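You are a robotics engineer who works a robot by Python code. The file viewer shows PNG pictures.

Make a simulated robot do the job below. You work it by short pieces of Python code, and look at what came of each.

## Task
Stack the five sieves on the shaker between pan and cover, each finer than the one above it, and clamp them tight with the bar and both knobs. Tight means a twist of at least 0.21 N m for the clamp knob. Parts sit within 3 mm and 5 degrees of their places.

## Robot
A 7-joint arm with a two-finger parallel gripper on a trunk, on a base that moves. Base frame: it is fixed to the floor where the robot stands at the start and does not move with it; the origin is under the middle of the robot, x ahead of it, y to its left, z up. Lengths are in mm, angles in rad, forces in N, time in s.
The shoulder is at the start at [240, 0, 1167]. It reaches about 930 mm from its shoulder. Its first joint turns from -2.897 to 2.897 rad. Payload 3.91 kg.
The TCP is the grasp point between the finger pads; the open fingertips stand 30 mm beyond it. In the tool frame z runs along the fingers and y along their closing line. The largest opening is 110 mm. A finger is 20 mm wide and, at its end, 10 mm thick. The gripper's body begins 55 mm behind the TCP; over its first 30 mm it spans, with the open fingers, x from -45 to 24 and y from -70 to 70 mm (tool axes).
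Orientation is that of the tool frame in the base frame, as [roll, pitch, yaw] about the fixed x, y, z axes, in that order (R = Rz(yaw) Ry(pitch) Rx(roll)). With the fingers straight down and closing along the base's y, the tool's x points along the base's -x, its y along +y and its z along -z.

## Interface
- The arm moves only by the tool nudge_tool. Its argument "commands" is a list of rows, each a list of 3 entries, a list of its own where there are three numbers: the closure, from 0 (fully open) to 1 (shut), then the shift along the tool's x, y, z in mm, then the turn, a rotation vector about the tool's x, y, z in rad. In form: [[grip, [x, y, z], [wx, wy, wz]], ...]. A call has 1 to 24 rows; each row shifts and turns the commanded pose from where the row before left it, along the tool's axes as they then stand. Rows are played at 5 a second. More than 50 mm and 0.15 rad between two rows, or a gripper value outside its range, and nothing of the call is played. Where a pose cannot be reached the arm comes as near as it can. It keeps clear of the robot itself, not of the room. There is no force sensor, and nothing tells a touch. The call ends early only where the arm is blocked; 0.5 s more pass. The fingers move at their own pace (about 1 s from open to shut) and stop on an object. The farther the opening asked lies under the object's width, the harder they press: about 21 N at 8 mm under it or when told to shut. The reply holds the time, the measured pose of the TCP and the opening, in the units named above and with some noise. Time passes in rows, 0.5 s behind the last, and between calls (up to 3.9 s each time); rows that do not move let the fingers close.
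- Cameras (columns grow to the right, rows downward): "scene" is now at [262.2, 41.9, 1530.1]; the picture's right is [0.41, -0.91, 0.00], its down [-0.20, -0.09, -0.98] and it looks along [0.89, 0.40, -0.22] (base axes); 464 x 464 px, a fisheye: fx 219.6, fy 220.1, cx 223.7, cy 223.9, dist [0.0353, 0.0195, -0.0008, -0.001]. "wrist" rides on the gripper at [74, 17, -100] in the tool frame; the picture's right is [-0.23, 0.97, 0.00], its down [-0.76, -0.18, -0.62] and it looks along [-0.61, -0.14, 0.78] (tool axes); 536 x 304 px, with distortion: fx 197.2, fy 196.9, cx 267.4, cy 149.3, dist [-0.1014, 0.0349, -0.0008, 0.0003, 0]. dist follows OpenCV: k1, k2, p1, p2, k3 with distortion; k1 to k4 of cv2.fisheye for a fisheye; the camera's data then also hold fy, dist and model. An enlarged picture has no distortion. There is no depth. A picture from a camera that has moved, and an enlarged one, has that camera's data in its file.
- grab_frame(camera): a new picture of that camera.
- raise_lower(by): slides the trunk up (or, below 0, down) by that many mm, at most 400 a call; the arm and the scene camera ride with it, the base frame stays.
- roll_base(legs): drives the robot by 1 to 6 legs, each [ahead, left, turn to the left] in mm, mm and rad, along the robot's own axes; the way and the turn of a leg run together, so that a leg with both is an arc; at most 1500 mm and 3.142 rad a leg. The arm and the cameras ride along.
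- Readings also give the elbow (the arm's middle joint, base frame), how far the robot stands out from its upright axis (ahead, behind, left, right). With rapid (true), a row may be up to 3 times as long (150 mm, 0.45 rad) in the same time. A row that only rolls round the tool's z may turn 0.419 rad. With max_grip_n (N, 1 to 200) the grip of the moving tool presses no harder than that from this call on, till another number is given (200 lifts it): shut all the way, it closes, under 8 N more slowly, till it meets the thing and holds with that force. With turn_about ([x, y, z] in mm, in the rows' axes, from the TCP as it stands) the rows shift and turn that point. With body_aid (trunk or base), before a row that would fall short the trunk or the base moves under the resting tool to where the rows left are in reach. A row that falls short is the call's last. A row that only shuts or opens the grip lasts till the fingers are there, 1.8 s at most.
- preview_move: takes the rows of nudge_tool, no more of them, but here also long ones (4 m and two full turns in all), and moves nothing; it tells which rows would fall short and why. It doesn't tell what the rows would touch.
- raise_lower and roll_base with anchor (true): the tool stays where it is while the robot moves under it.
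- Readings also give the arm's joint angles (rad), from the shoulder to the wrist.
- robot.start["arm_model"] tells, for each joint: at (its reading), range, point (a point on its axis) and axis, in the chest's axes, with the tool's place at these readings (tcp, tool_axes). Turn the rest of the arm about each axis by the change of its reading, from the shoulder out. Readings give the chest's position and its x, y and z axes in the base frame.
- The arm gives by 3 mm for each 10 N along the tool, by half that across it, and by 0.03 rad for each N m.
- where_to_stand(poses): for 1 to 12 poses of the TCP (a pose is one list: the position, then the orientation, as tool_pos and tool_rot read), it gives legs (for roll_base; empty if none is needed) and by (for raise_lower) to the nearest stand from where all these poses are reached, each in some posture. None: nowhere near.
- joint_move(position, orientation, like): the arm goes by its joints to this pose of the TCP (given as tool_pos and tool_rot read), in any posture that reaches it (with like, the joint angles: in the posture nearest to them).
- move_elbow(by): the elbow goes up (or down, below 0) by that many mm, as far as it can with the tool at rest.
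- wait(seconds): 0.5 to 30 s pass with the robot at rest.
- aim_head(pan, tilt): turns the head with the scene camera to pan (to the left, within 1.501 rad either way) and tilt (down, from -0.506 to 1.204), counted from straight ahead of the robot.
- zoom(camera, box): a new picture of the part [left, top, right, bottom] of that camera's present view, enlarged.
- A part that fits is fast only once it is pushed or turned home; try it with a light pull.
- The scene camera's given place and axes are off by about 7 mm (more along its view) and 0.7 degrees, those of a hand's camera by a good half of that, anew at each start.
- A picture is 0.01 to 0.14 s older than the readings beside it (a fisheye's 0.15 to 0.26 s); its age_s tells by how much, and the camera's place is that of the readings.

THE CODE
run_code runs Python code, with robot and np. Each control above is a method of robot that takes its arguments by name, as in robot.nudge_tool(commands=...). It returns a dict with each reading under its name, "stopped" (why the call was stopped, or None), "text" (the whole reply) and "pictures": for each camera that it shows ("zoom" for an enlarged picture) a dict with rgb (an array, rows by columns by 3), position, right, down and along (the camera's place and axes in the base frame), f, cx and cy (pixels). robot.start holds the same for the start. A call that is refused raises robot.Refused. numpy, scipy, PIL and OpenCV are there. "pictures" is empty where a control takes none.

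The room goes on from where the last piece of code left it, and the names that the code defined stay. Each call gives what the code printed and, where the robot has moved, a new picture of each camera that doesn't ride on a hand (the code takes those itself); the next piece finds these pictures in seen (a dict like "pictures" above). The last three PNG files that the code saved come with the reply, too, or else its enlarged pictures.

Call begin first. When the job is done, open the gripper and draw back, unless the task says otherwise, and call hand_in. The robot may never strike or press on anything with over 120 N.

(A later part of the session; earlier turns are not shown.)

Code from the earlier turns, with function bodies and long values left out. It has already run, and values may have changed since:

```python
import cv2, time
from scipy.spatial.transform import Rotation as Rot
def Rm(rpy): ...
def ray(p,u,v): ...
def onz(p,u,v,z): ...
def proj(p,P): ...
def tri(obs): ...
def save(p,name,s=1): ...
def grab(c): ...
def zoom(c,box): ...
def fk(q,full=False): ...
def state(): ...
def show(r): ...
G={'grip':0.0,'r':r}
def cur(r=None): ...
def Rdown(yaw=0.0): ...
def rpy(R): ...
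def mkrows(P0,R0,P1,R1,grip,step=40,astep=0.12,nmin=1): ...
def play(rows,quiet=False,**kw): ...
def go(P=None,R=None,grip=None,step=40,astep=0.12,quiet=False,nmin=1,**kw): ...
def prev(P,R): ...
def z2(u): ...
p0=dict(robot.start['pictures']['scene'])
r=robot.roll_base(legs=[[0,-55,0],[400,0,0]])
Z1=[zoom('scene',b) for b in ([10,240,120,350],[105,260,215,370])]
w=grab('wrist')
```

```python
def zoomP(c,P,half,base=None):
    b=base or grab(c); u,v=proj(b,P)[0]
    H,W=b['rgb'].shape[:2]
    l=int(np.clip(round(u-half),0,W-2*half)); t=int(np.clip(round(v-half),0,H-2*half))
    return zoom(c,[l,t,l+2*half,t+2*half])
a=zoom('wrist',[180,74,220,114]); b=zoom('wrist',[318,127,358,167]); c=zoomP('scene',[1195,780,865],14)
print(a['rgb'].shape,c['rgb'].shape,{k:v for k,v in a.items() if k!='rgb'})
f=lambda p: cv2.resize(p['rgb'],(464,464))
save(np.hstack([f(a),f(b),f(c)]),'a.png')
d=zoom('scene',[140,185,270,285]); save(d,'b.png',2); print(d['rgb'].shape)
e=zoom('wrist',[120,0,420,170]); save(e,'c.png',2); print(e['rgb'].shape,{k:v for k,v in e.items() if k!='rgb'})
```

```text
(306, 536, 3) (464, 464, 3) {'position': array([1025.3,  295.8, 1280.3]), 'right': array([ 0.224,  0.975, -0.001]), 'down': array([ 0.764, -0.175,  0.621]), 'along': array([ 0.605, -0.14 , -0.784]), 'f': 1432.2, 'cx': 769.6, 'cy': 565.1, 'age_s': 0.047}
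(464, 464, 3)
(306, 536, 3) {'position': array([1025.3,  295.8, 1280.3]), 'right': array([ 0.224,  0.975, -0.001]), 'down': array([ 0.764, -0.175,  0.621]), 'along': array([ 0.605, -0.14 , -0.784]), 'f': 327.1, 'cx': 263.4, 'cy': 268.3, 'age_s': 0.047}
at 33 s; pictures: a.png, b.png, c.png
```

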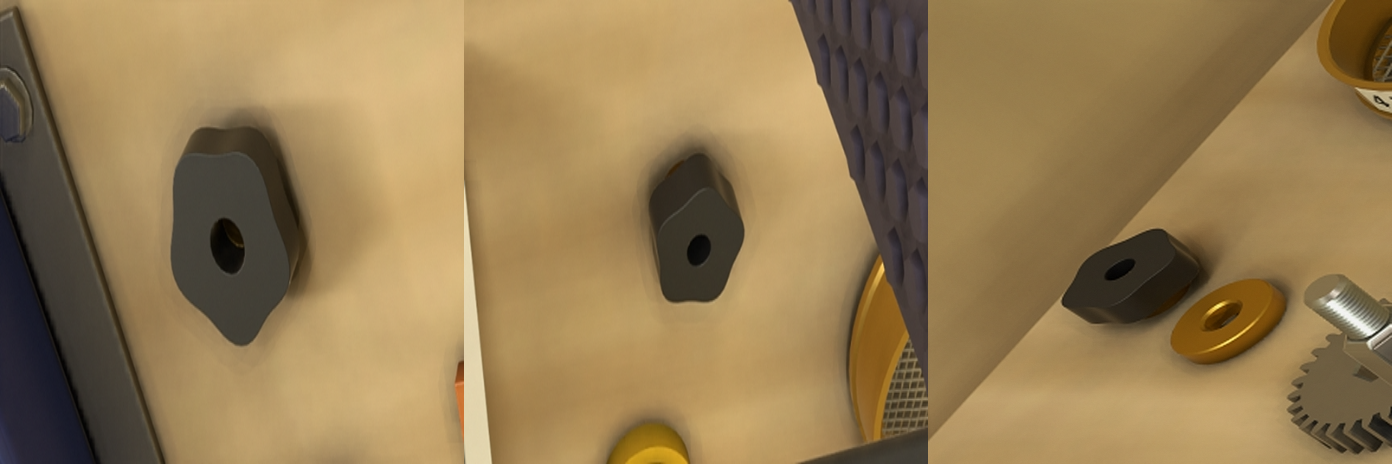

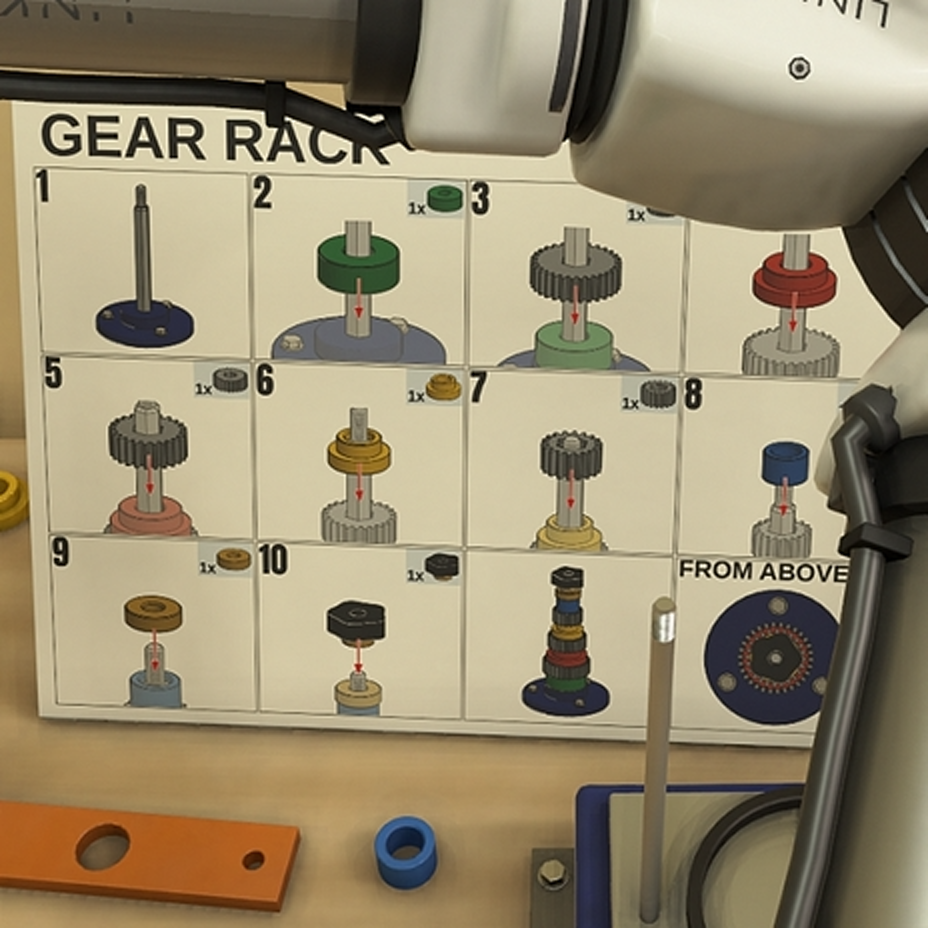

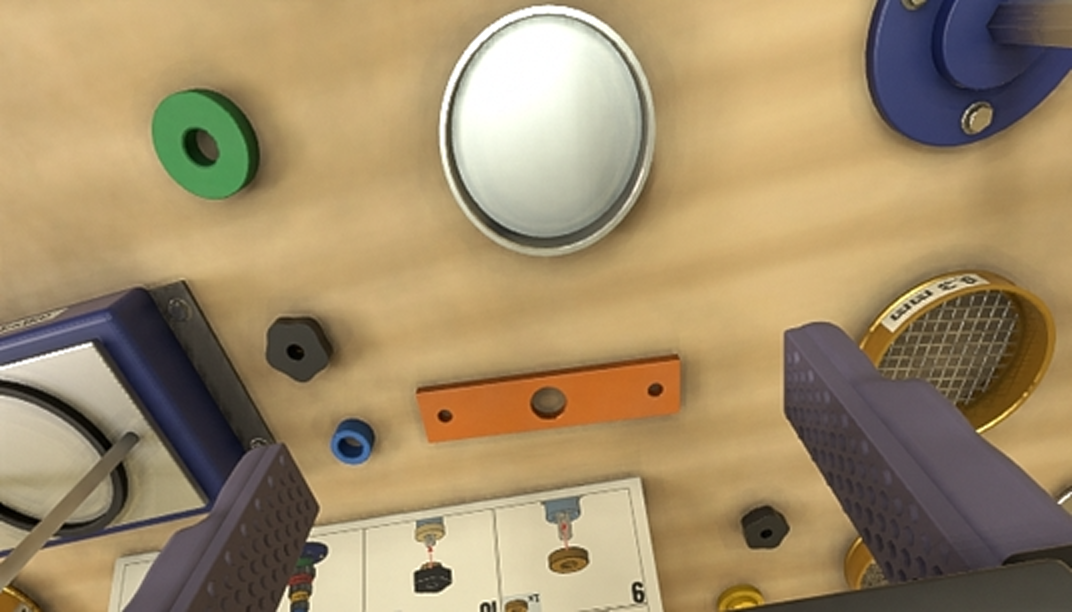

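```python
def zw(P,half_mm,base=None):
    # zoom of wrist camera round point P covering about +-half_mm
    b=base or grab('wrist'); u,v=proj(cam(b),P)[0]
    d=(np.array(P)-b['position'])@b['along']
    hh=max(26,half_mm*197/d*1.15); hw=hh*536/304
    hh=min(hh,152);hw=min(hw,268)
    l=np.clip(u-hw,0,536-2*hw); t=np.clip(v-hh,0,304-2*hh)
    p=zoom('wrist',[round(l),round(t),round(l+2*hw),round(t+2*hh)]); p['cam']='wrist'; p['tool']=cur(); p['w']=G['r']['gripper_width']
    return p
CORR=np.zeros(6)
def cam(p,c=None):
    if p.get('model')=='fisheye' or p.get('cam')=='scene': return p
    c=CORR if c is None else c
    A=np.stack([p['right'],p['down'],p['along']],1)
    U,_,Vt=np.linalg.svd(A);A=U@Vt
    q=dict(p); q['position']=np.array(p['position'])+A@c[:3]
    B=A@Rot.from_rotvec(c[3:]).as_matrix()
    q['right'],q['down'],q['along']=B[:,0],B[:,1],B[:,2]
    return q
CV=[]
tg={'bar':([1268,288,856],70),'green':([1070,140,865],35),'pan':([1112,315,875],60),'knob':([1215,135,865],50)}
def tilt(R,ax,a): return Rot.from_rotvec(np.array(ax,float)*a).as_matrix()@R
for yaw,zz,tl in [(0,1090,None),(1.3,1060,None),(0.6,1120,([0,1,0],-0.25)),(-0.8,1060,None),(-1.6,1090,None),(-2.4,1060,None),(-3.1,1100,None),(-1.6,1080,([1,0,0],-0.25)),(0,1040,([1,0,0],0.2))]:
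    R=Rdown(yaw)
    if tl: R=tilt(R,*tl)
    P=np.array([1180,240,850.])-R[:,2]*(zz-850)
    r=go(P,R,quiet=True)
    if G['bad']: break
    G['r']=robot.wait(seconds=0.5)
    b=grab('wrist'); V={'full':b}
    for k,(Q,h) in tg.items():
        u,v=proj(b,Q)[0]
        if 10<u<526 and 10<v<190: V[k]=zw(Q,h,b)
    CV.append(V); print(yaw,G['r']['tool_pos'],G['r']['elbow'],list(V))
save(np.vstack([np.hstack([v['full']['rgb'] for v in CV[i:i+3]]) for i in range(0,len(CV)//3*3,3)]),'a.png')
```

```text
0 [1182.9, 241.1, 1087.6] [1144.5, -118.7, 1246.6] ['full', 'bar', 'knob']
1.3 [1178.4, 237.8, 1061.0] [1155.8, -115.8, 1198.0] ['full', 'bar', 'pan']
0.6 [1113.0, 240.6, 1112.6] [1139.5, -112.2, 1269.4] ['full', 'bar', 'pan', 'knob']
-0.8 [1180.4, 239.7, 1060.2] [1139.5, -118.0, 1260.1] ['full', 'bar', 'green', 'knob']
-1.6 [1180.2, 242.7, 1090.6] [1131.8, -115.9, 1284.4] ['full', 'green', 'pan', 'knob']
-2.4 [1179.6, 237.9, 1060.0] [1132.1, -121.4, 1282.7] ['full', 'green', 'pan', 'knob']
-3.1 [1180.1, 239.8, 1099.2] [1129.3, -117.0, 1287.7] ['full', 'green', 'pan', 'knob']
-1.6 [1179.8, 297.2, 1072.0] [1169.6, -13.1, 1271.3] ['full', 'bar', 'green', 'pan', 'knob']
0 [1179.3, 202.8, 1036.9] [1112.3, -183.9, 1157.2] ['full', 'bar', 'knob']
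at 58 s; pictures: scene, a.png
```

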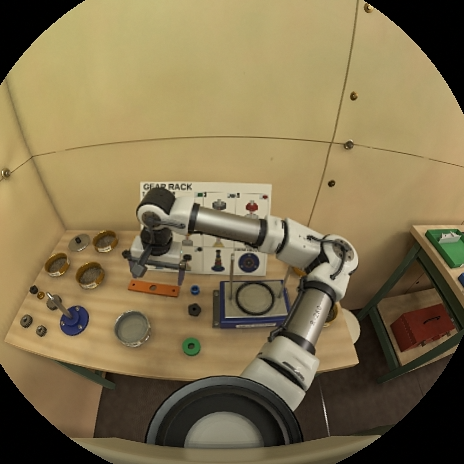

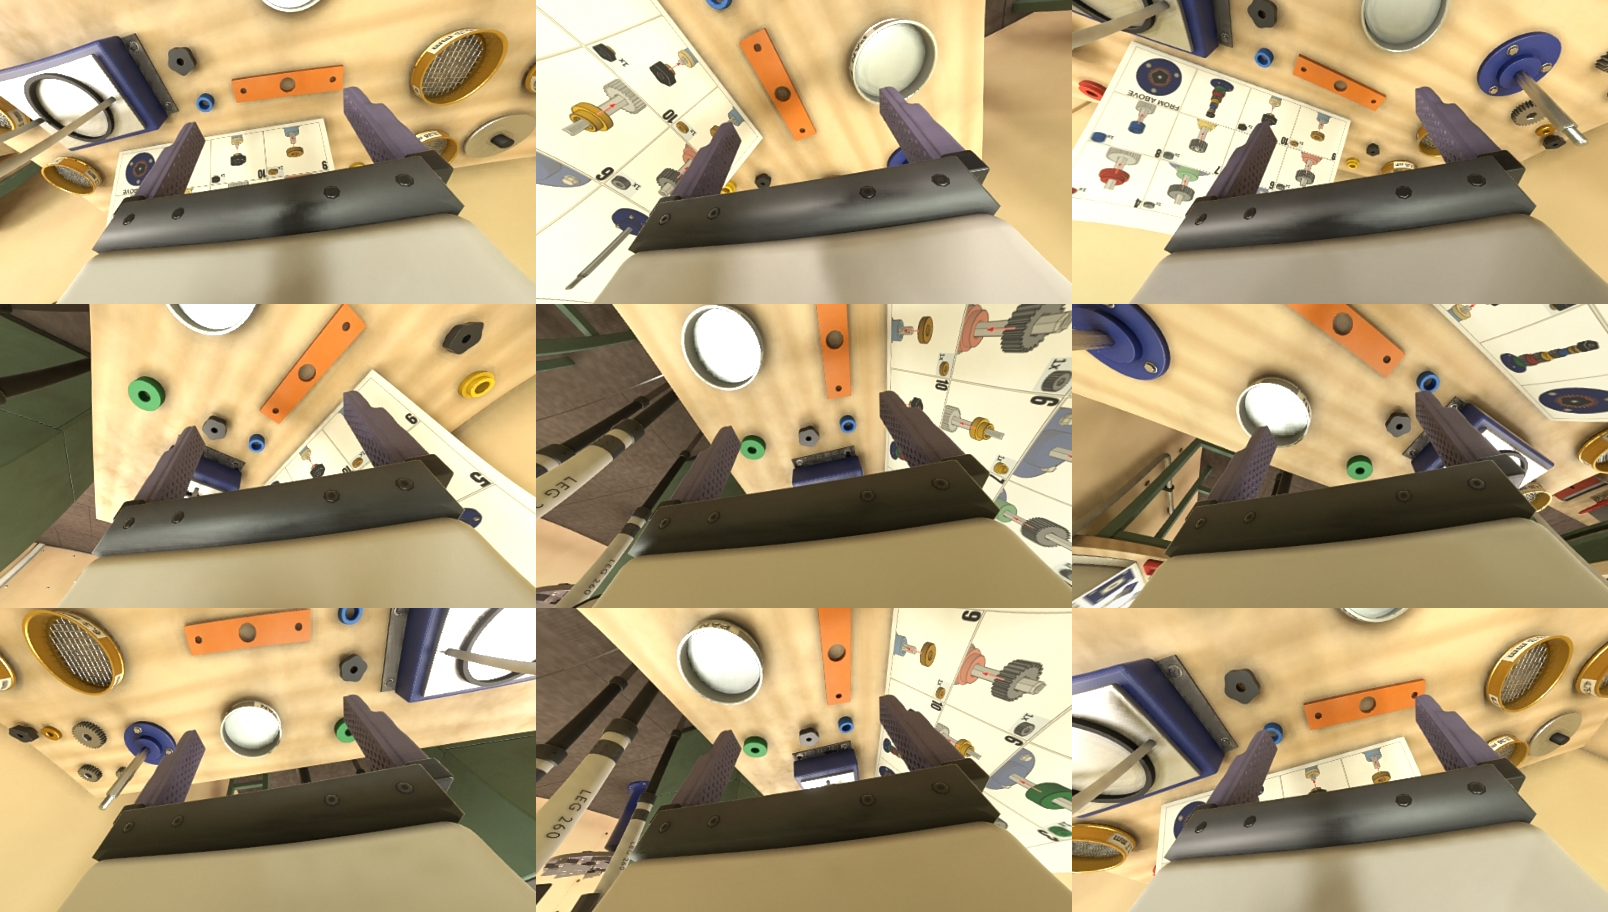

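```python
from scipy.optimize import least_squares
obs={'barC':{0:(287,85),1:(247,94),2:(267,83),3:(307,68),4:(299,36),5:(270,19),6:(247,24),7:(301,44),8:(295,96)},
'barR':{0:(243,91),1:(221,47),2:(237,68),3:(277,107),4:(302,79),5:(314,55),6:(299,18),7:(304,84),8:(246,108)},
'barL':{0:(332,80),1:(265,130),2:(304,101),3:(346,22),6:(198,31),8:(346,83)},
'kC':{0:(180,61),2:(190,14),3:(214,123),4:(272,133),5:(326,123),6:(353,61),7:(272,128),8:(169,79)},
'green':{3:(144,92),4:(216,145),5:(287,164),7:(219,140)},
'blue':{0:(204,104),2:(190,59),3:(255,140),4:(312,121),5:(357,79),6:(351,7),7:(310,117)}}
X0={k:tri([(CV[i]['full'],u,v) for i,(u,v) in o.items()]) for k,o in obs.items()}
for k,(X,e) in X0.items(): print(k,X,np.round(e,1))
def res(x):
    out=[]
    for j,(k,o) in enumerate(obs.items()):
        for i,uv in o.items(): out+=list(proj(cam(CV[i]['full'],x[:6]),x[6+3*j:9+3*j])[0]-uv)
    return np.r_[out,x[:3]/4*0.7,x[3:6]/0.007*0.7]
s=least_squares(res,np.r_[np.zeros(6),np.concatenate([X0[k][0] for k in obs])],x_scale=np.r_[1,1,1,.004,.004,.004,np.ones(18)])
print(s.x[:6],np.std(s.fun)); print(s.x[6:].reshape(-1,3)); CORR=s.x[:6].copy()
save(np.vstack([np.hstack([CV[i]['bar']['rgb'][:304],CV[j]['bar']['rgb'][:304]]) for i,j in ((0,1),(3,7))]),'a.png')
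save(np.vstack([np.hstack([CV[i]['knob']['rgb'][:304],CV[j]['pan']['rgb'][:304]]) for i,j in ((0,1),(3,7),(6,6))]),'b.png')
```

```text
barC [1231.185  261.646  873.554] [1.1 1.8 2.5 1.5 1.8 0.8 1.1 2.4 2.6]
barR [1226.091  190.647  871.339] [1.5 1.9 4.5 1.9 3.  2.6 3.1 2.  1.6]
barL [1236.451  337.216  874.392] [1.  1.7 1.1 1.5 3.3 6.1]
kC [1154.346  113.407  883.792] [1.9 1.9 2.2 0.6 2.4 1.5 1.2 1.6]
green [1038.295  110.428  877.293] [1.9 0.4 0.7 0.9]
blue [1229.917  117.114  879.222] [1.2 1.1 1.2 1.  1.6 2.3 0.9]
[-0.223 -3.89   3.281 -0.019 -0.004  0.001] 1.1282557695755788
[[1228.561  260.33   884.289]
 [1223.219  192.011  882.616]
 [1233.801  331.123  886.462]
 [1154.316  119.155  895.791]
 [1041.922  115.656  888.373]
 [1225.878  123.686  892.398]]
at 58 s; pictures: a.png, b.png
```

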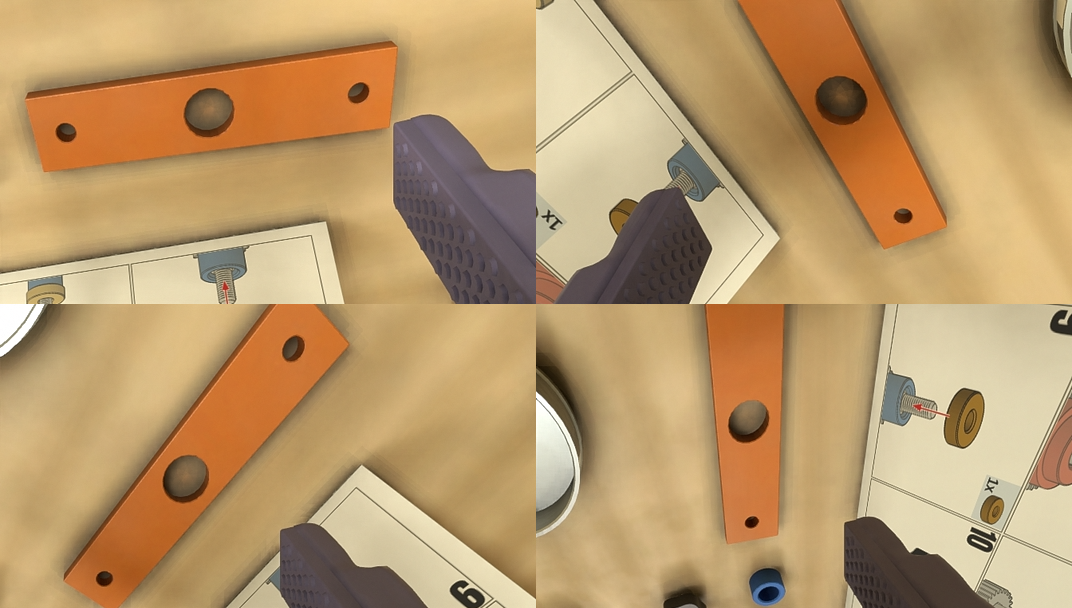

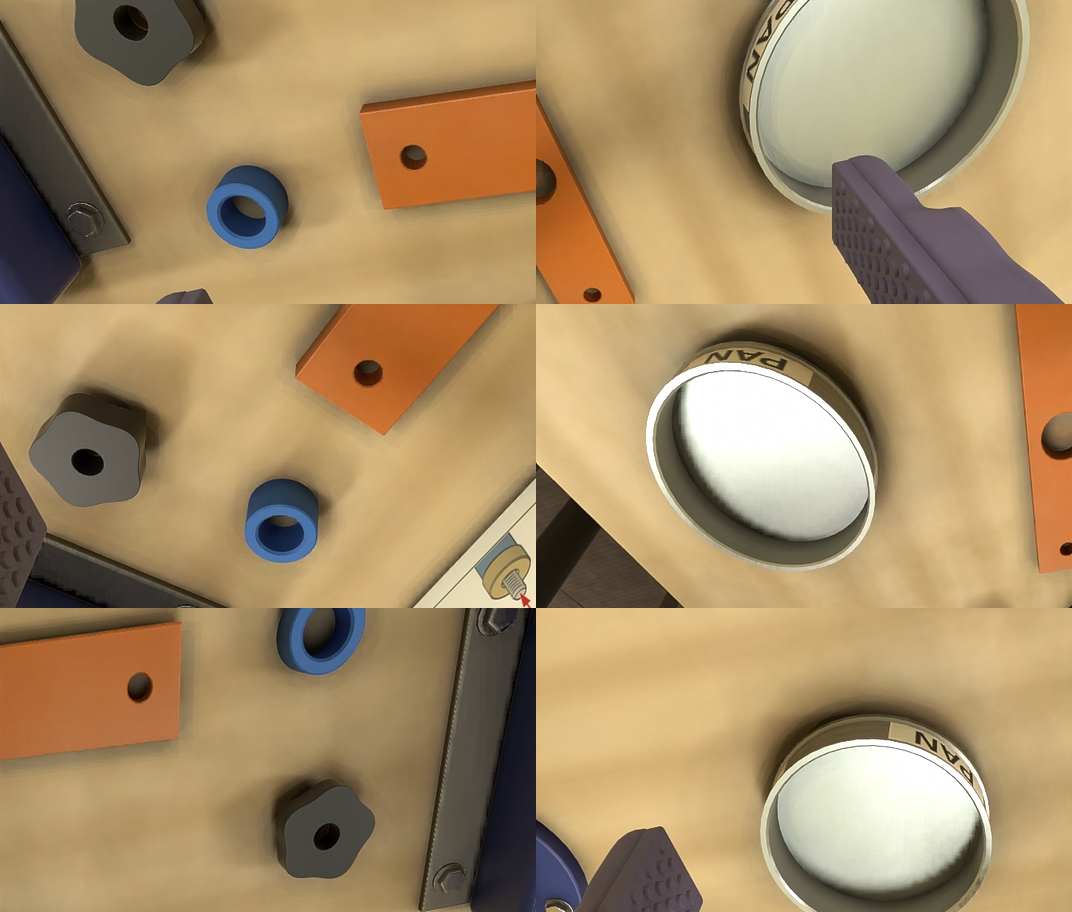

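```python
from scipy.ndimage import map_coordinates, gaussian_filter
def circ(c,r,th): return np.stack([c[0]+r*np.cos(th),c[1]+r*np.sin(th),np.full(len(th),c[2])],1)
def edges(p,X,X2,w=4,sig=None,pol=0,minG=3):
    # X: curve points, X2: points slightly ahead on the curve. returns mask, edge px, normals
    q=cam(p); a=proj(q,X); t=proj(q,X2)-a; t/=np.linalg.norm(t,axis=1)[:,None]+1e-12
    n=np.stack([t[:,1],-t[:,0]],1)
    if 'sm' not in p: p['sm']=gaussian_filter(p['rgb'].astype(np.float32),(0.7,0.7,0))
    im=p['sm'];H,W=im.shape[:2]
    ss=np.arange(-w-1,w+1.01,0.25)
    S=a[:,None,:]+ss[None,:,None]*n[:,None,:]
    ok=(S[:,:,0].min(1)>1)&(S[:,:,0].max(1)<W-2)&(S[:,:,1].min(1)>1)&(S[:,:,1].max(1)<H-2)&(((X-q['position'])@q['along'])>0)
    pr=0
    for o in (-1,0,1):
        S2=S+o*t[:,None,:]
        pr=pr+np.stack([map_coordinates(im[:,:,k],[S2[:,:,1],S2[:,:,0]],order=1,mode='nearest') for k in range(3)],2)/3
    d=(pr[:,4:]-pr[:,:-4]); g=np.linalg.norm(d,axis=2); s2=ss[2:-2]
    if pol: g=g*((d.sum(2)*pol)>0)
    gw=g*np.exp(-0.5*(s2/(sig or w))**2)
    i=gw.argmax(1); ok&=(i>1)&(i<len(s2)-2)&(g[np.arange(len(i)),i]>minG)
    i=np.clip(i,2,len(s2)-3); k=np.arange(len(i))
    y0,y1,y2=g[k,i-2],g[k,i],g[k,i+2]; den=y0-2*y1+y2
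    off=np.where(den<-1e-6,np.clip(0.5*(y0-y2)/np.minimum(den,-1e-6),-1,1),0)*0.5
    col=pr[k,len(ss)//2]
    purple=((pr[:,:,2]>pr[:,:,1]+4)&(pr[:,:,0]>pr[:,:,1]+2)).any(1)
    return ok&~purple,a+(s2[i]+off)[:,None]*n,n
def draw(p,curves,s=2,col=(255,0,0)):
    im=cv2.resize(p['rgb'],None,fx=s,fy=s,interpolation=cv2.INTER_CUBIC).copy()
    for X in curves:
        for u,v in proj(cam(p),X):
            if abs(u)<5000 and abs(v)<5000: cv2.circle(im,(int(round((u+.5)*s-.5)),int(round((v+.5)*s-.5))),1,col,-1)
    return im
TH=np.linspace(0,2*np.pi,48,endpoint=False)
Xs=s.x[6:].reshape(-1,3)
C={'barC':[*Xs[0],12.5],'barR':[*Xs[1],5],'barL':[*Xs[2],5],'kC':[*Xs[3],4.5],'green':[*Xs[4],8],'blue':[*Xs[5],7.5]}
ims=[draw(CV[i][k],[circ(c[:3],c[3],TH) for c in C.values()],1)[:304] for i,k in ((0,'bar'),(1,'bar'),(3,'bar'),(7,'bar'),(0,'knob'),(3,'knob'),(6,'knob'),(4,'green'),(5,'knob'))]
save(np.vstack([np.hstack(ims[i:i+3]) for i in (0,3,6)]),'a.png')
```

```text
at 58 s; pictures: a.png
```

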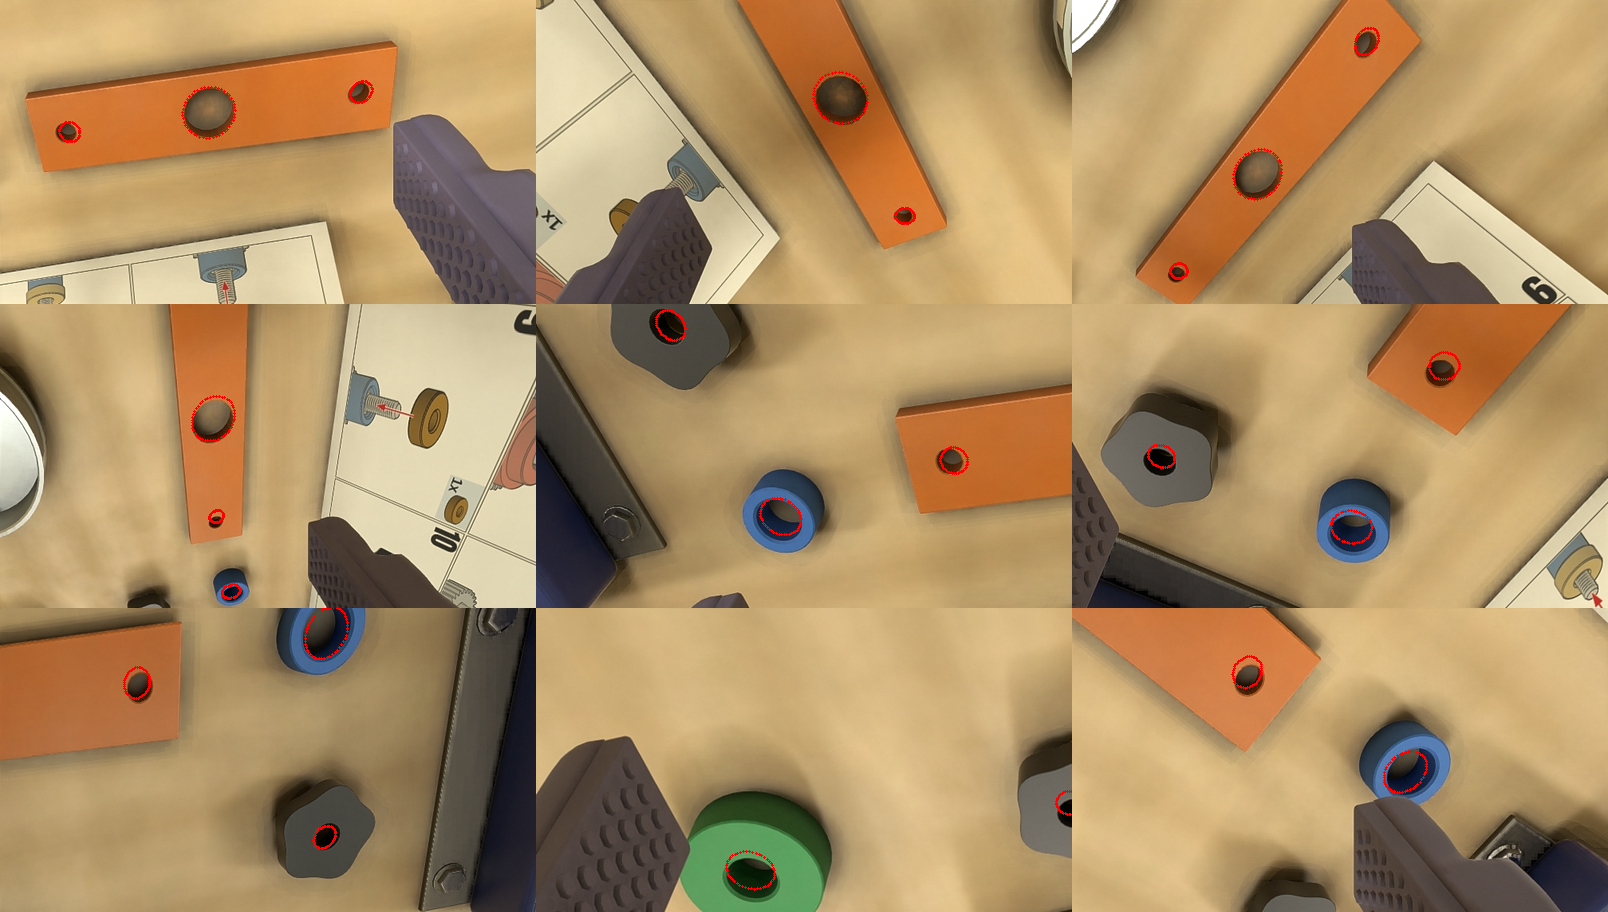

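```python
views=[(i,p) for i,V in enumerate(CV) for k,p in V.items() if k!='full']
names=list(C)
def calib(views,C,its=(7,5,3,2.5),free_view=False):
    global CORR
    names=list(C); nv=max(i for i,_ in views)+1
    dv=np.zeros((nv,6))
    for w in its:
        E=[]
        for i,p in views:
            for j,k in enumerate(names):
                c=C[k]; ok,e,n=edges(p,circ(c[:3],c[3],TH),circ(c[:3],c[3],TH+.01),w=w,pol=-1,minG=6)
                if ok.sum()>30: E.append((i,p,j,TH[ok],e[ok],n[ok]))
        def res(x,split=False):
            out=[]
            for i,p,j,th,e,n in E:
                c=x[6+4*j:10+4*j]; q=cam(p,x[:6])
                sc=((c[:3]-q['position'])@q['along'])/p['f']
                out.append(((proj(q,circ(c[:3],c[3],th))-e)*n).sum(1)*sc)
            if split: return out
            return np.r_[np.concatenate(out),x[:3]/4*0.3,x[3:6]/0.007*0.3]
        x0=np.r_[CORR,np.concatenate([C[k] for k in names])]
        s=least_squares(res,x0,loss='soft_l1',f_scale=0.2,x_scale=np.r_[1,1,1,.004,.004,.004,np.ones(4*len(names))])
        CORR=s.x[:6].copy()
        for j,k in enumerate(names): C[k]=s.x[6+4*j:10+4*j].copy()
        print(w,len(E),np.round(CORR,4).tolist(),np.median(abs(s.fun)))
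    for (i,p,j,th,e,n),o in zip(E,res(s.x,True)):
        m=np.linalg.lstsq(n,o,rcond=None)[0]; print(i,names[j],np.round(m,2),round(np.std(o),2),end=' | ')
    print(); 
    for k in names: print(k,C[k])
calib(views,C)
```

```text
7 40 [-0.9247, -2.8674, 11.2472, -0.0053, 0.0006, -0.0036] 0.2287368829574349
5 45 [-1.19, -2.4133, 9.3932, -0.0063, 0.0042, -0.0088] 0.18790196372747067
3 45 [-1.1488, -2.5366, 9.0985, -0.0074, 0.0043, -0.0092] 0.1762781546473891
2.5 43 [-1.0154, -2.7916, 8.9888, -0.0087, 0.0039, -0.0092] 0.172455055918934
0 barC [0.05 0.52] 0.38 | 0 barR [0.16 0.74] 0.54 | 0 barL [-0.17  0.36] 0.28 | 0 barR [0.02 0.64] 0.46 | 0 kC [0.27 0.75] 0.53 | 0 blue [0.12 0.57] 0.42 | 1 barC [-0.22  0.04] 0.17 | 1 barL [-0.11  0.1 ] 0.12 | 1 barL [-0.13  0.15] 0.15 | 2 barC [ 0.05 -0.27] 0.21 | 2 barR [ 0.07 -0.32] 0.25 | 2 barL [-0.06 -0.25] 0.2 | 2 barC [ 0.17 -0.07] 0.17 | 2 barR [ 0.11 -0.22] 0.2 | 2 blue [ 0.18 -0.51] 0.41 | 3 barC [-0.04  0.07] 0.08 | 3 barR [0.11 0.15] 0.15 | 3 barL [-0.12 -0.08] 0.12 | 3 green [-0.03  0.64] 0.47 | 3 barR [-0.02  0.05] 0.05 | 3 kC [0.14 0.16] 0.15 | 3 blue [ 0.03 -0.04] 0.05 | 4 green [-0.65 -0.64] 0.62 | 4 kC [-0.66 -1.07] 0.8 | 5 green [-0.13 -0.75] 0.5 | 5 barR [-0.08 -0.25] 0.19 | 5 blue [-0.49 -0.32] 0.45 | 6 green [ 0.12 -0.07] 0.15 | 6 barR [-0.08  0.06] 0.1 | 6 kC [0.07 0.03] 0.06 | 6 blue [ 0.12 -0.03] 0.1 | 7 barC [0.03 0.11] 0.11 | 7 barR [0.13 0.23] 0.2 | 7 blue [0.16 0.19] 0.22 | 7 green [-0.14  0.11] 0.13 | 7 barR [0.02 0.13] 0.13 | 7 kC [-0.16  0.02] 0.11 | 7 blue [-0.08  0.08] 0.08 | 8 barC [ 0.55 -0.64] 0.58 | 8 barR [ 0.15 -0.41] 0.33 | 8 barL [ 0.68 -0.71] 0.67 | 8 barR [ 0.08 -0.48] 0.35 | 8 kC [-0.42 -0.6 ] 0.49 | 
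barC [1226.822  260.752  887.971   11.631]
barR [1221.874  192.744  887.872    4.688]
barL [1231.836  328.682  888.045    4.669]
kC [1157.005  120.705  898.704    5.24 ]
green [1048.937  118.869  895.037    8.161]
blue [1227.548  126.327  894.87     8.222]
at 58 s; pictures: none, as the robot has not moved
```

```python
def settle(P,R,tol=0.25,n=3,**kw):
    # move, wait, and trim till the measured pose is the asked one
    r=go(P,R,quiet=True,**kw)
    for i in range(n):
        if G['bad']: return r
        r=G['r']=robot.wait(seconds=0.5)
        P0,R0=cur(); e=np.linalg.norm(P0-P); a=Rot.from_matrix(R0.T@R).magnitude()
        if (e<tol and a<0.0025) or i==n-1: break
        r=go(P,R,quiet=True)
    return r
for yaw,zz,tl in [(0,980,None),(1.2,985,None),(0.3,1000,([0,1,0],-0.3)),(-0.8,980,None),(-1.6,985,None),(-1.6,1000,([1,0,0],0.3)),(-1.6,1040,None),(-0.6,1150,None),(0.6,1000,([1,0,0],0.25))]:
    R=Rdown(yaw)
    if tl: R=tilt(R,*tl)
    P=np.array([1190,175,880.])-R[:,2]*(zz-880)
    if tl==([1,0,0],0.3) or tl==([1,0,0],0.25): P=P+[0,30,0]
    r=settle(P,R)
    if G['bad']: break
    G['r']=robot.wait(seconds=1.0)
    b=grab('wrist'); V={'full':b}
    for k,c in C.items():
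        u,v=proj(cam(b),c[:3])[0]
        if 10<u<526 and 10<v<175: V[k]=zw(c[:3],25,b)
    CV.append(V); print(yaw,P,G['r']['tool_pos'],G['r']['elbow'],list(V))
save(np.vstack([np.hstack([v['full']['rgb'] for v in CV[i:i+3]]) for i in range(9,len(CV)//3*3,3)]),'a.png')
```

```text
0 [1190.  175.  980.] [1189.9, 173.5, 980.5] [1115.4, -179.2, 1159.4] ['full', 'barC', 'barR', 'barL', 'kC', 'blue']
1.2 [1190.  175.  985.] [1192.6, 175.8, 984.8] [1122.7, -176.4, 1152.8] ['full', 'barC', 'barR', 'kC', 'blue']
0.3 [1154.538  175.     994.64 ] [1154.1, 173.3, 995.0] [1109.7, -187.0, 1164.6] ['full', 'barC', 'barR', 'barL', 'kC', 'blue']
-0.8 [1190.  175.  980.] [1191.7, 175.8, 981.2] [1116.0, -177.7, 1150.2] ['full', 'barC', 'barR', 'kC', 'green', 'blue']
-1.6 [1190.  175.  985.] [1191.3, 174.1, 984.3] [1118.9, -177.6, 1155.3] ['full', 'barR', 'kC', 'green', 'blue']
t 88.1 pos [1189.3, 173.7, 987.6] rot [-3.14, -0.071, 1.535] w 109.9 q [0.784, 1.546, -1.492, 2.22, -1.536, 1.58, -0.094] elb [1107.3, -190.1, 1164.3] base [590.0, 36.6, 0.002] trunk [-685.0, -3.0] stopped stopped in row 3: the arm was blocked; the commanded pose is now the measured one
  !! joints allow a turn about the tool's z of: [3.142, -2.793]
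  !! stopped in row 3: the arm was blocked; the commanded pose is now the measured one
at 88 s; pictures: scene, a.png
```

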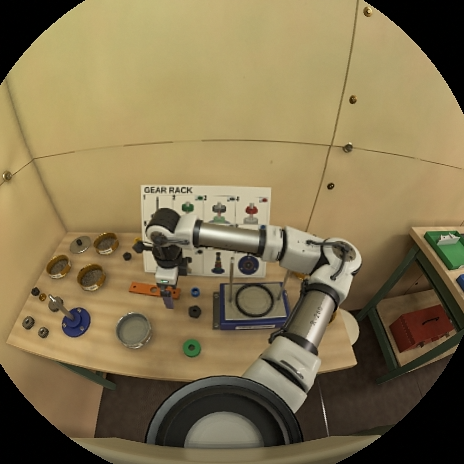

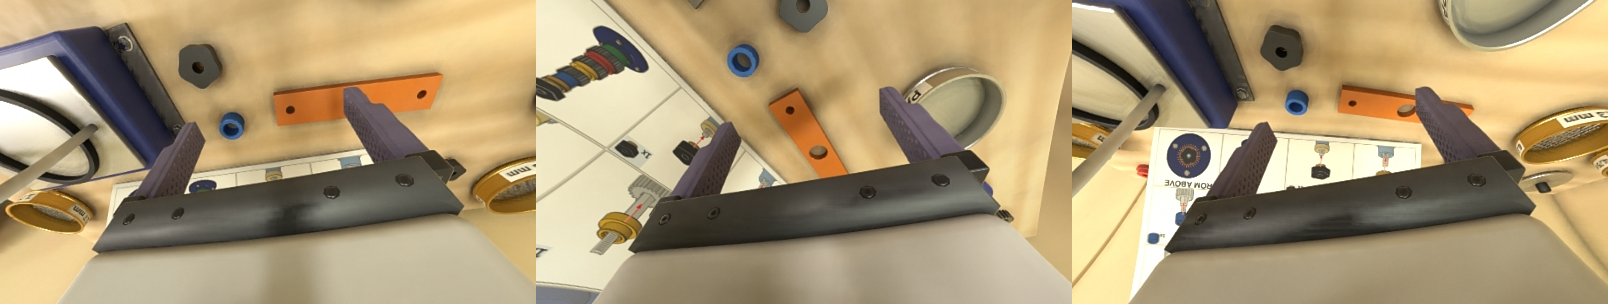

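```python
z=zoom('scene',[190,200,340,350]); save(z,'a.png',2); zb=z; zb['cam']='scene'
def armpts(r=None):
    r=r or G['r']; P,R,pts=fk(r['joint angles'],True)
    A=np.array(r['chest axes']).T; c=np.array(r['chest position'])
    return pts@A.T+c, A@P+c
print(armpts())
r=go([1170,200,1130],Rdown(-1.6),step=20)
r=G['r']=robot.wait(seconds=1); show(r)
z=zoom('scene',[190,200,340,350]); save(z,'b.png',2)
```

```text
(array([[ 827.04 ,   36.98 , 1270.36 ],
       [ 827.   ,   36.99 , 1170.36 ],
       [ 903.775,  -38.882, 1167.663],
       [1107.792, -190.898, 1164.077],
       [1157.679,  -81.578, 1173.986],
       [1189.22 ,  160.355, 1193.04 ],
       [1189.377,  165.269, 1123.212]]), array([1189.577,  174.575,  988.534]))
t 90.8 pos [1170.6, 199.5, 1133.0] rot [-3.139, 0.0, 1.542] w 109.9 q [0.674, 1.819, -1.23, 2.11, -1.176, 1.723, -0.024] elb [1117.8, -151.9, 1269.9] base [589.9, 36.6, 0.002] trunk [-685.0, -3.0] stopped None
  !! joints allow a turn about the tool's z of: [3.142, -2.967]
t 91.8 pos [1170.5, 199.6, 1132.9] rot [-3.139, 0.0, 1.542] w 109.9 q [0.672, 1.819, -1.23, 2.11, -1.176, 1.723, -0.024] elb [1117.8, -151.9, 1269.9] base [589.9, 36.6, 0.002] trunk [-685.0, -3.0] stopped None
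at 92 s; pictures: scene, a.png, b.png
```

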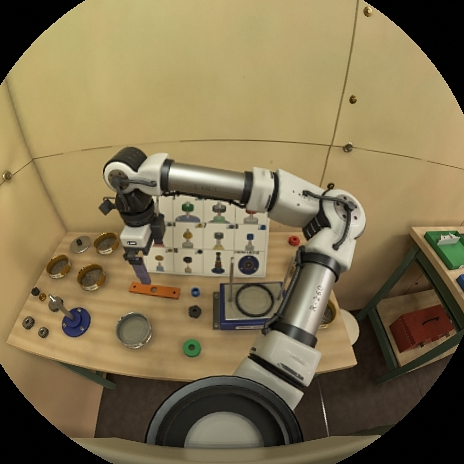

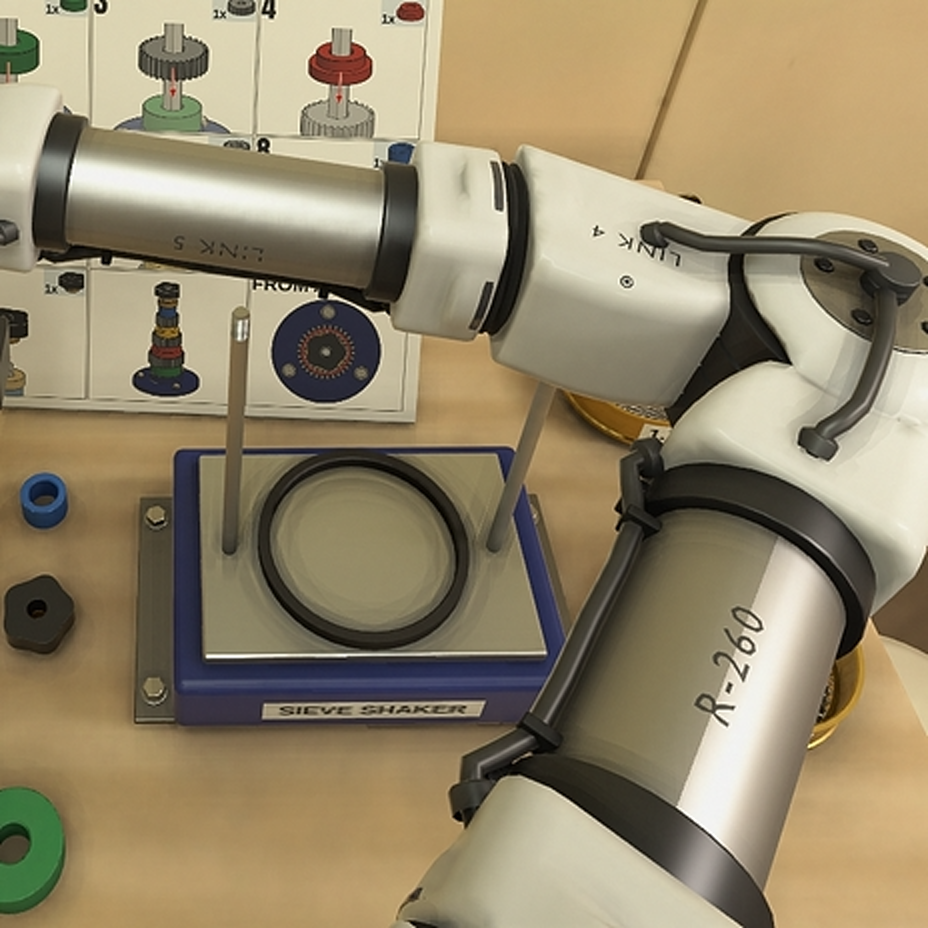

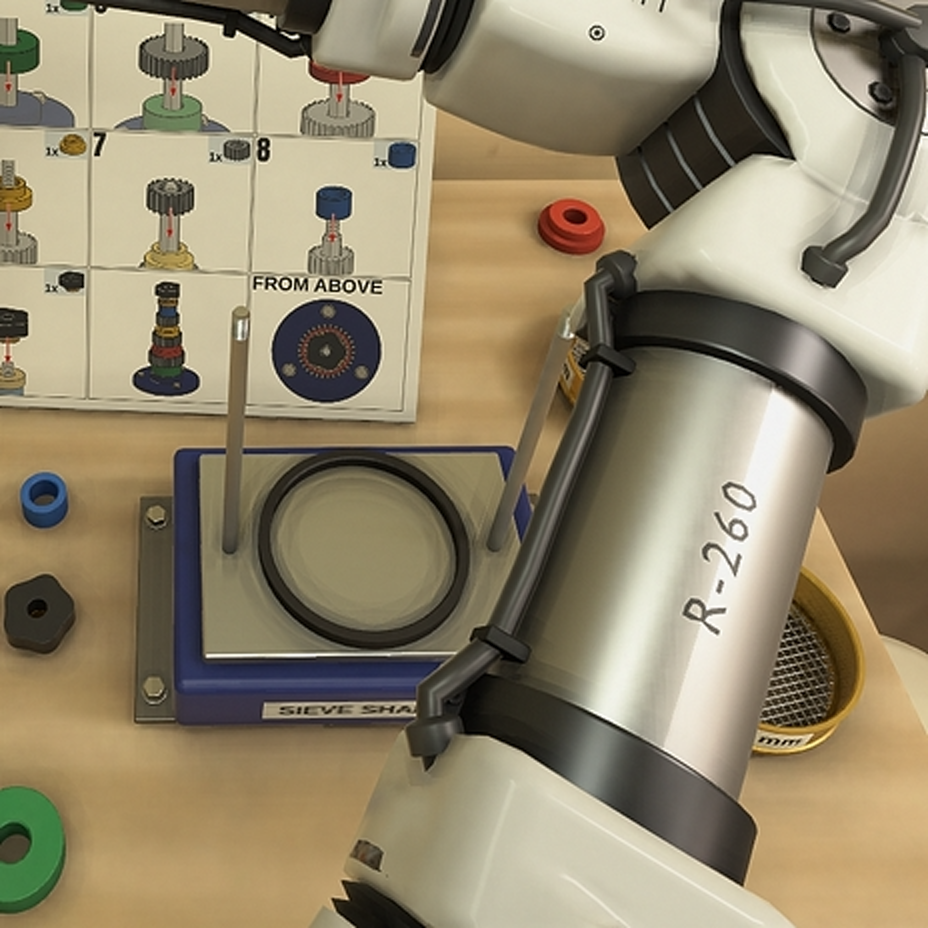

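```python
views=[(i,p) for i,V in enumerate(CV) for k,p in V.items() if k!='full']
calib(views,C,its=(8,5,3,2.5))
```

```text
8 48 [-0.1552, -2.7182, 7.4815, -0.0103, -0.0033, -0.0004] 0.1938943221421175
5 48 [0.0708, -2.6214, 7.1019, -0.0105, -0.0049, 0.0013] 0.19649400075337115
3 45 [-0.5981, -2.9876, 8.4287, -0.0101, 0.0011, -0.0063] 0.17821258630737147
2.5 43 [-0.6695, -3.1677, 8.5568, -0.0108, 0.0021, -0.0077] 0.16332054519014347
0 barC [0.06 0.49] 0.36 | 0 barR [0.14 0.69] 0.5 | 0 barL [-0.16  0.33] 0.25 | 0 barR [0.01 0.6 ] 0.43 | 0 kC [0.29 0.78] 0.54 | 0 blue [0.13 0.57] 0.42 | 1 barC [-0.26  0.09] 0.21 | 1 barL [-0.1  0.1] 0.12 | 1 barL [-0.13  0.15] 0.15 | 2 barC [ 0.05 -0.32] 0.25 | 2 barR [ 0.04 -0.33] 0.25 | 2 barL [-0.08 -0.31] 0.25 | 2 barC [ 0.18 -0.11] 0.18 | 2 barR [ 0.08 -0.24] 0.2 | 2 blue [ 0.13 -0.39] 0.31 | 3 barC [-0.04  0.07] 0.09 | 3 barR [0.09 0.15] 0.14 | 3 barL [-0.12 -0.06] 0.11 | 3 green [-0.14  0.73] 0.54 | 3 barR [-0.05  0.04] 0.05 | 3 kC [0.16 0.12] 0.14 | 3 blue [ 0.03 -0.07] 0.07 | 4 green [-0.67 -0.69] 0.65 | 5 green [-0.18 -0.73] 0.51 | 5 barR [-0.13 -0.22] 0.19 | 5 blue [-0.51 -0.24] 0.43 | 6 green [ 0.17 -0.12] 0.24 | 6 barR [-0.13 -0.  ] 0.13 | 6 kC [-0.01  0.06] 0.05 | 6 blue [ 0.15 -0.06] 0.13 | 7 barC [0.03 0.14] 0.14 | 7 barR [0.13 0.23] 0.21 | 7 blue [0.18 0.18] 0.22 | 7 green [-0.09  0.15] 0.15 | 7 barR [0.01 0.15] 0.11 | 7 kC [-0.14 -0.04] 0.1 | 7 blue [-0.06  0.07] 0.07 | 8 barC [ 0.59 -0.61] 0.58 | 8 barR [ 0.18 -0.37] 0.31 | 8 barL [ 0.8  -0.67] 0.72 | 8 barR [ 0.1  -0.44] 0.33 | 8 kC [-0.3  -0.48] 0.4 | 12 green [ 0.03 -0.01] 0.03 | 
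barC [1226.889  260.698  888.293   11.636]
barR [1221.782  192.682  888.229    4.688]
barL [1231.967  328.563  888.544    4.668]
kC [1156.77   120.9    899.208    5.249]
green [1048.674  119.15   895.581    8.113]
blue [1227.305  126.301  895.382    8.227]
at 92 s; pictures: none, as the robot has not moved
```

```python
L=[(i,k) for i in range(9,14) for k in ('barR','kC','blue')]
ims=[draw(CV[i][k],[circ(c[:3],c[3],TH) for c in C.values()],1)[:304] for i,k in L]
save(np.vstack([np.hstack(ims[i:i+3]) for i in range(0,15,3)]),'a.png')
for i in range(14): print(i,CV[i]['full']['position'],CV[i]['full']['age_s'])
```

```text
0 [1109.9  256.9 1189.3] 0.051
1 [1142.8  172.3 1161.4] 0.041
2 [1021.4  211.8 1191.8] 0.034
3 [1142.1  304.7 1160.8] 0.023
4 [1201.3  313.  1190.5] 0.049
5 [1246.4  275.5 1160.8] 0.025
6 [1255.7  226.2 1197.1] 0.051
7 [1200.1  392.6 1150.7] 0.023
8 [1108.5  199.1 1138.9] 0.027
9 [1117.2  191.7 1080.2] 0.044
10 [1150.9  112.  1087. ] 0.025
11 [1053.7  167.9 1069.8] 0.04
12 [1152.7  239.3 1081.9] 0.038
13 [1212.2  246.5 1084.8] 0.035
at 92 s; pictures: a.png
```

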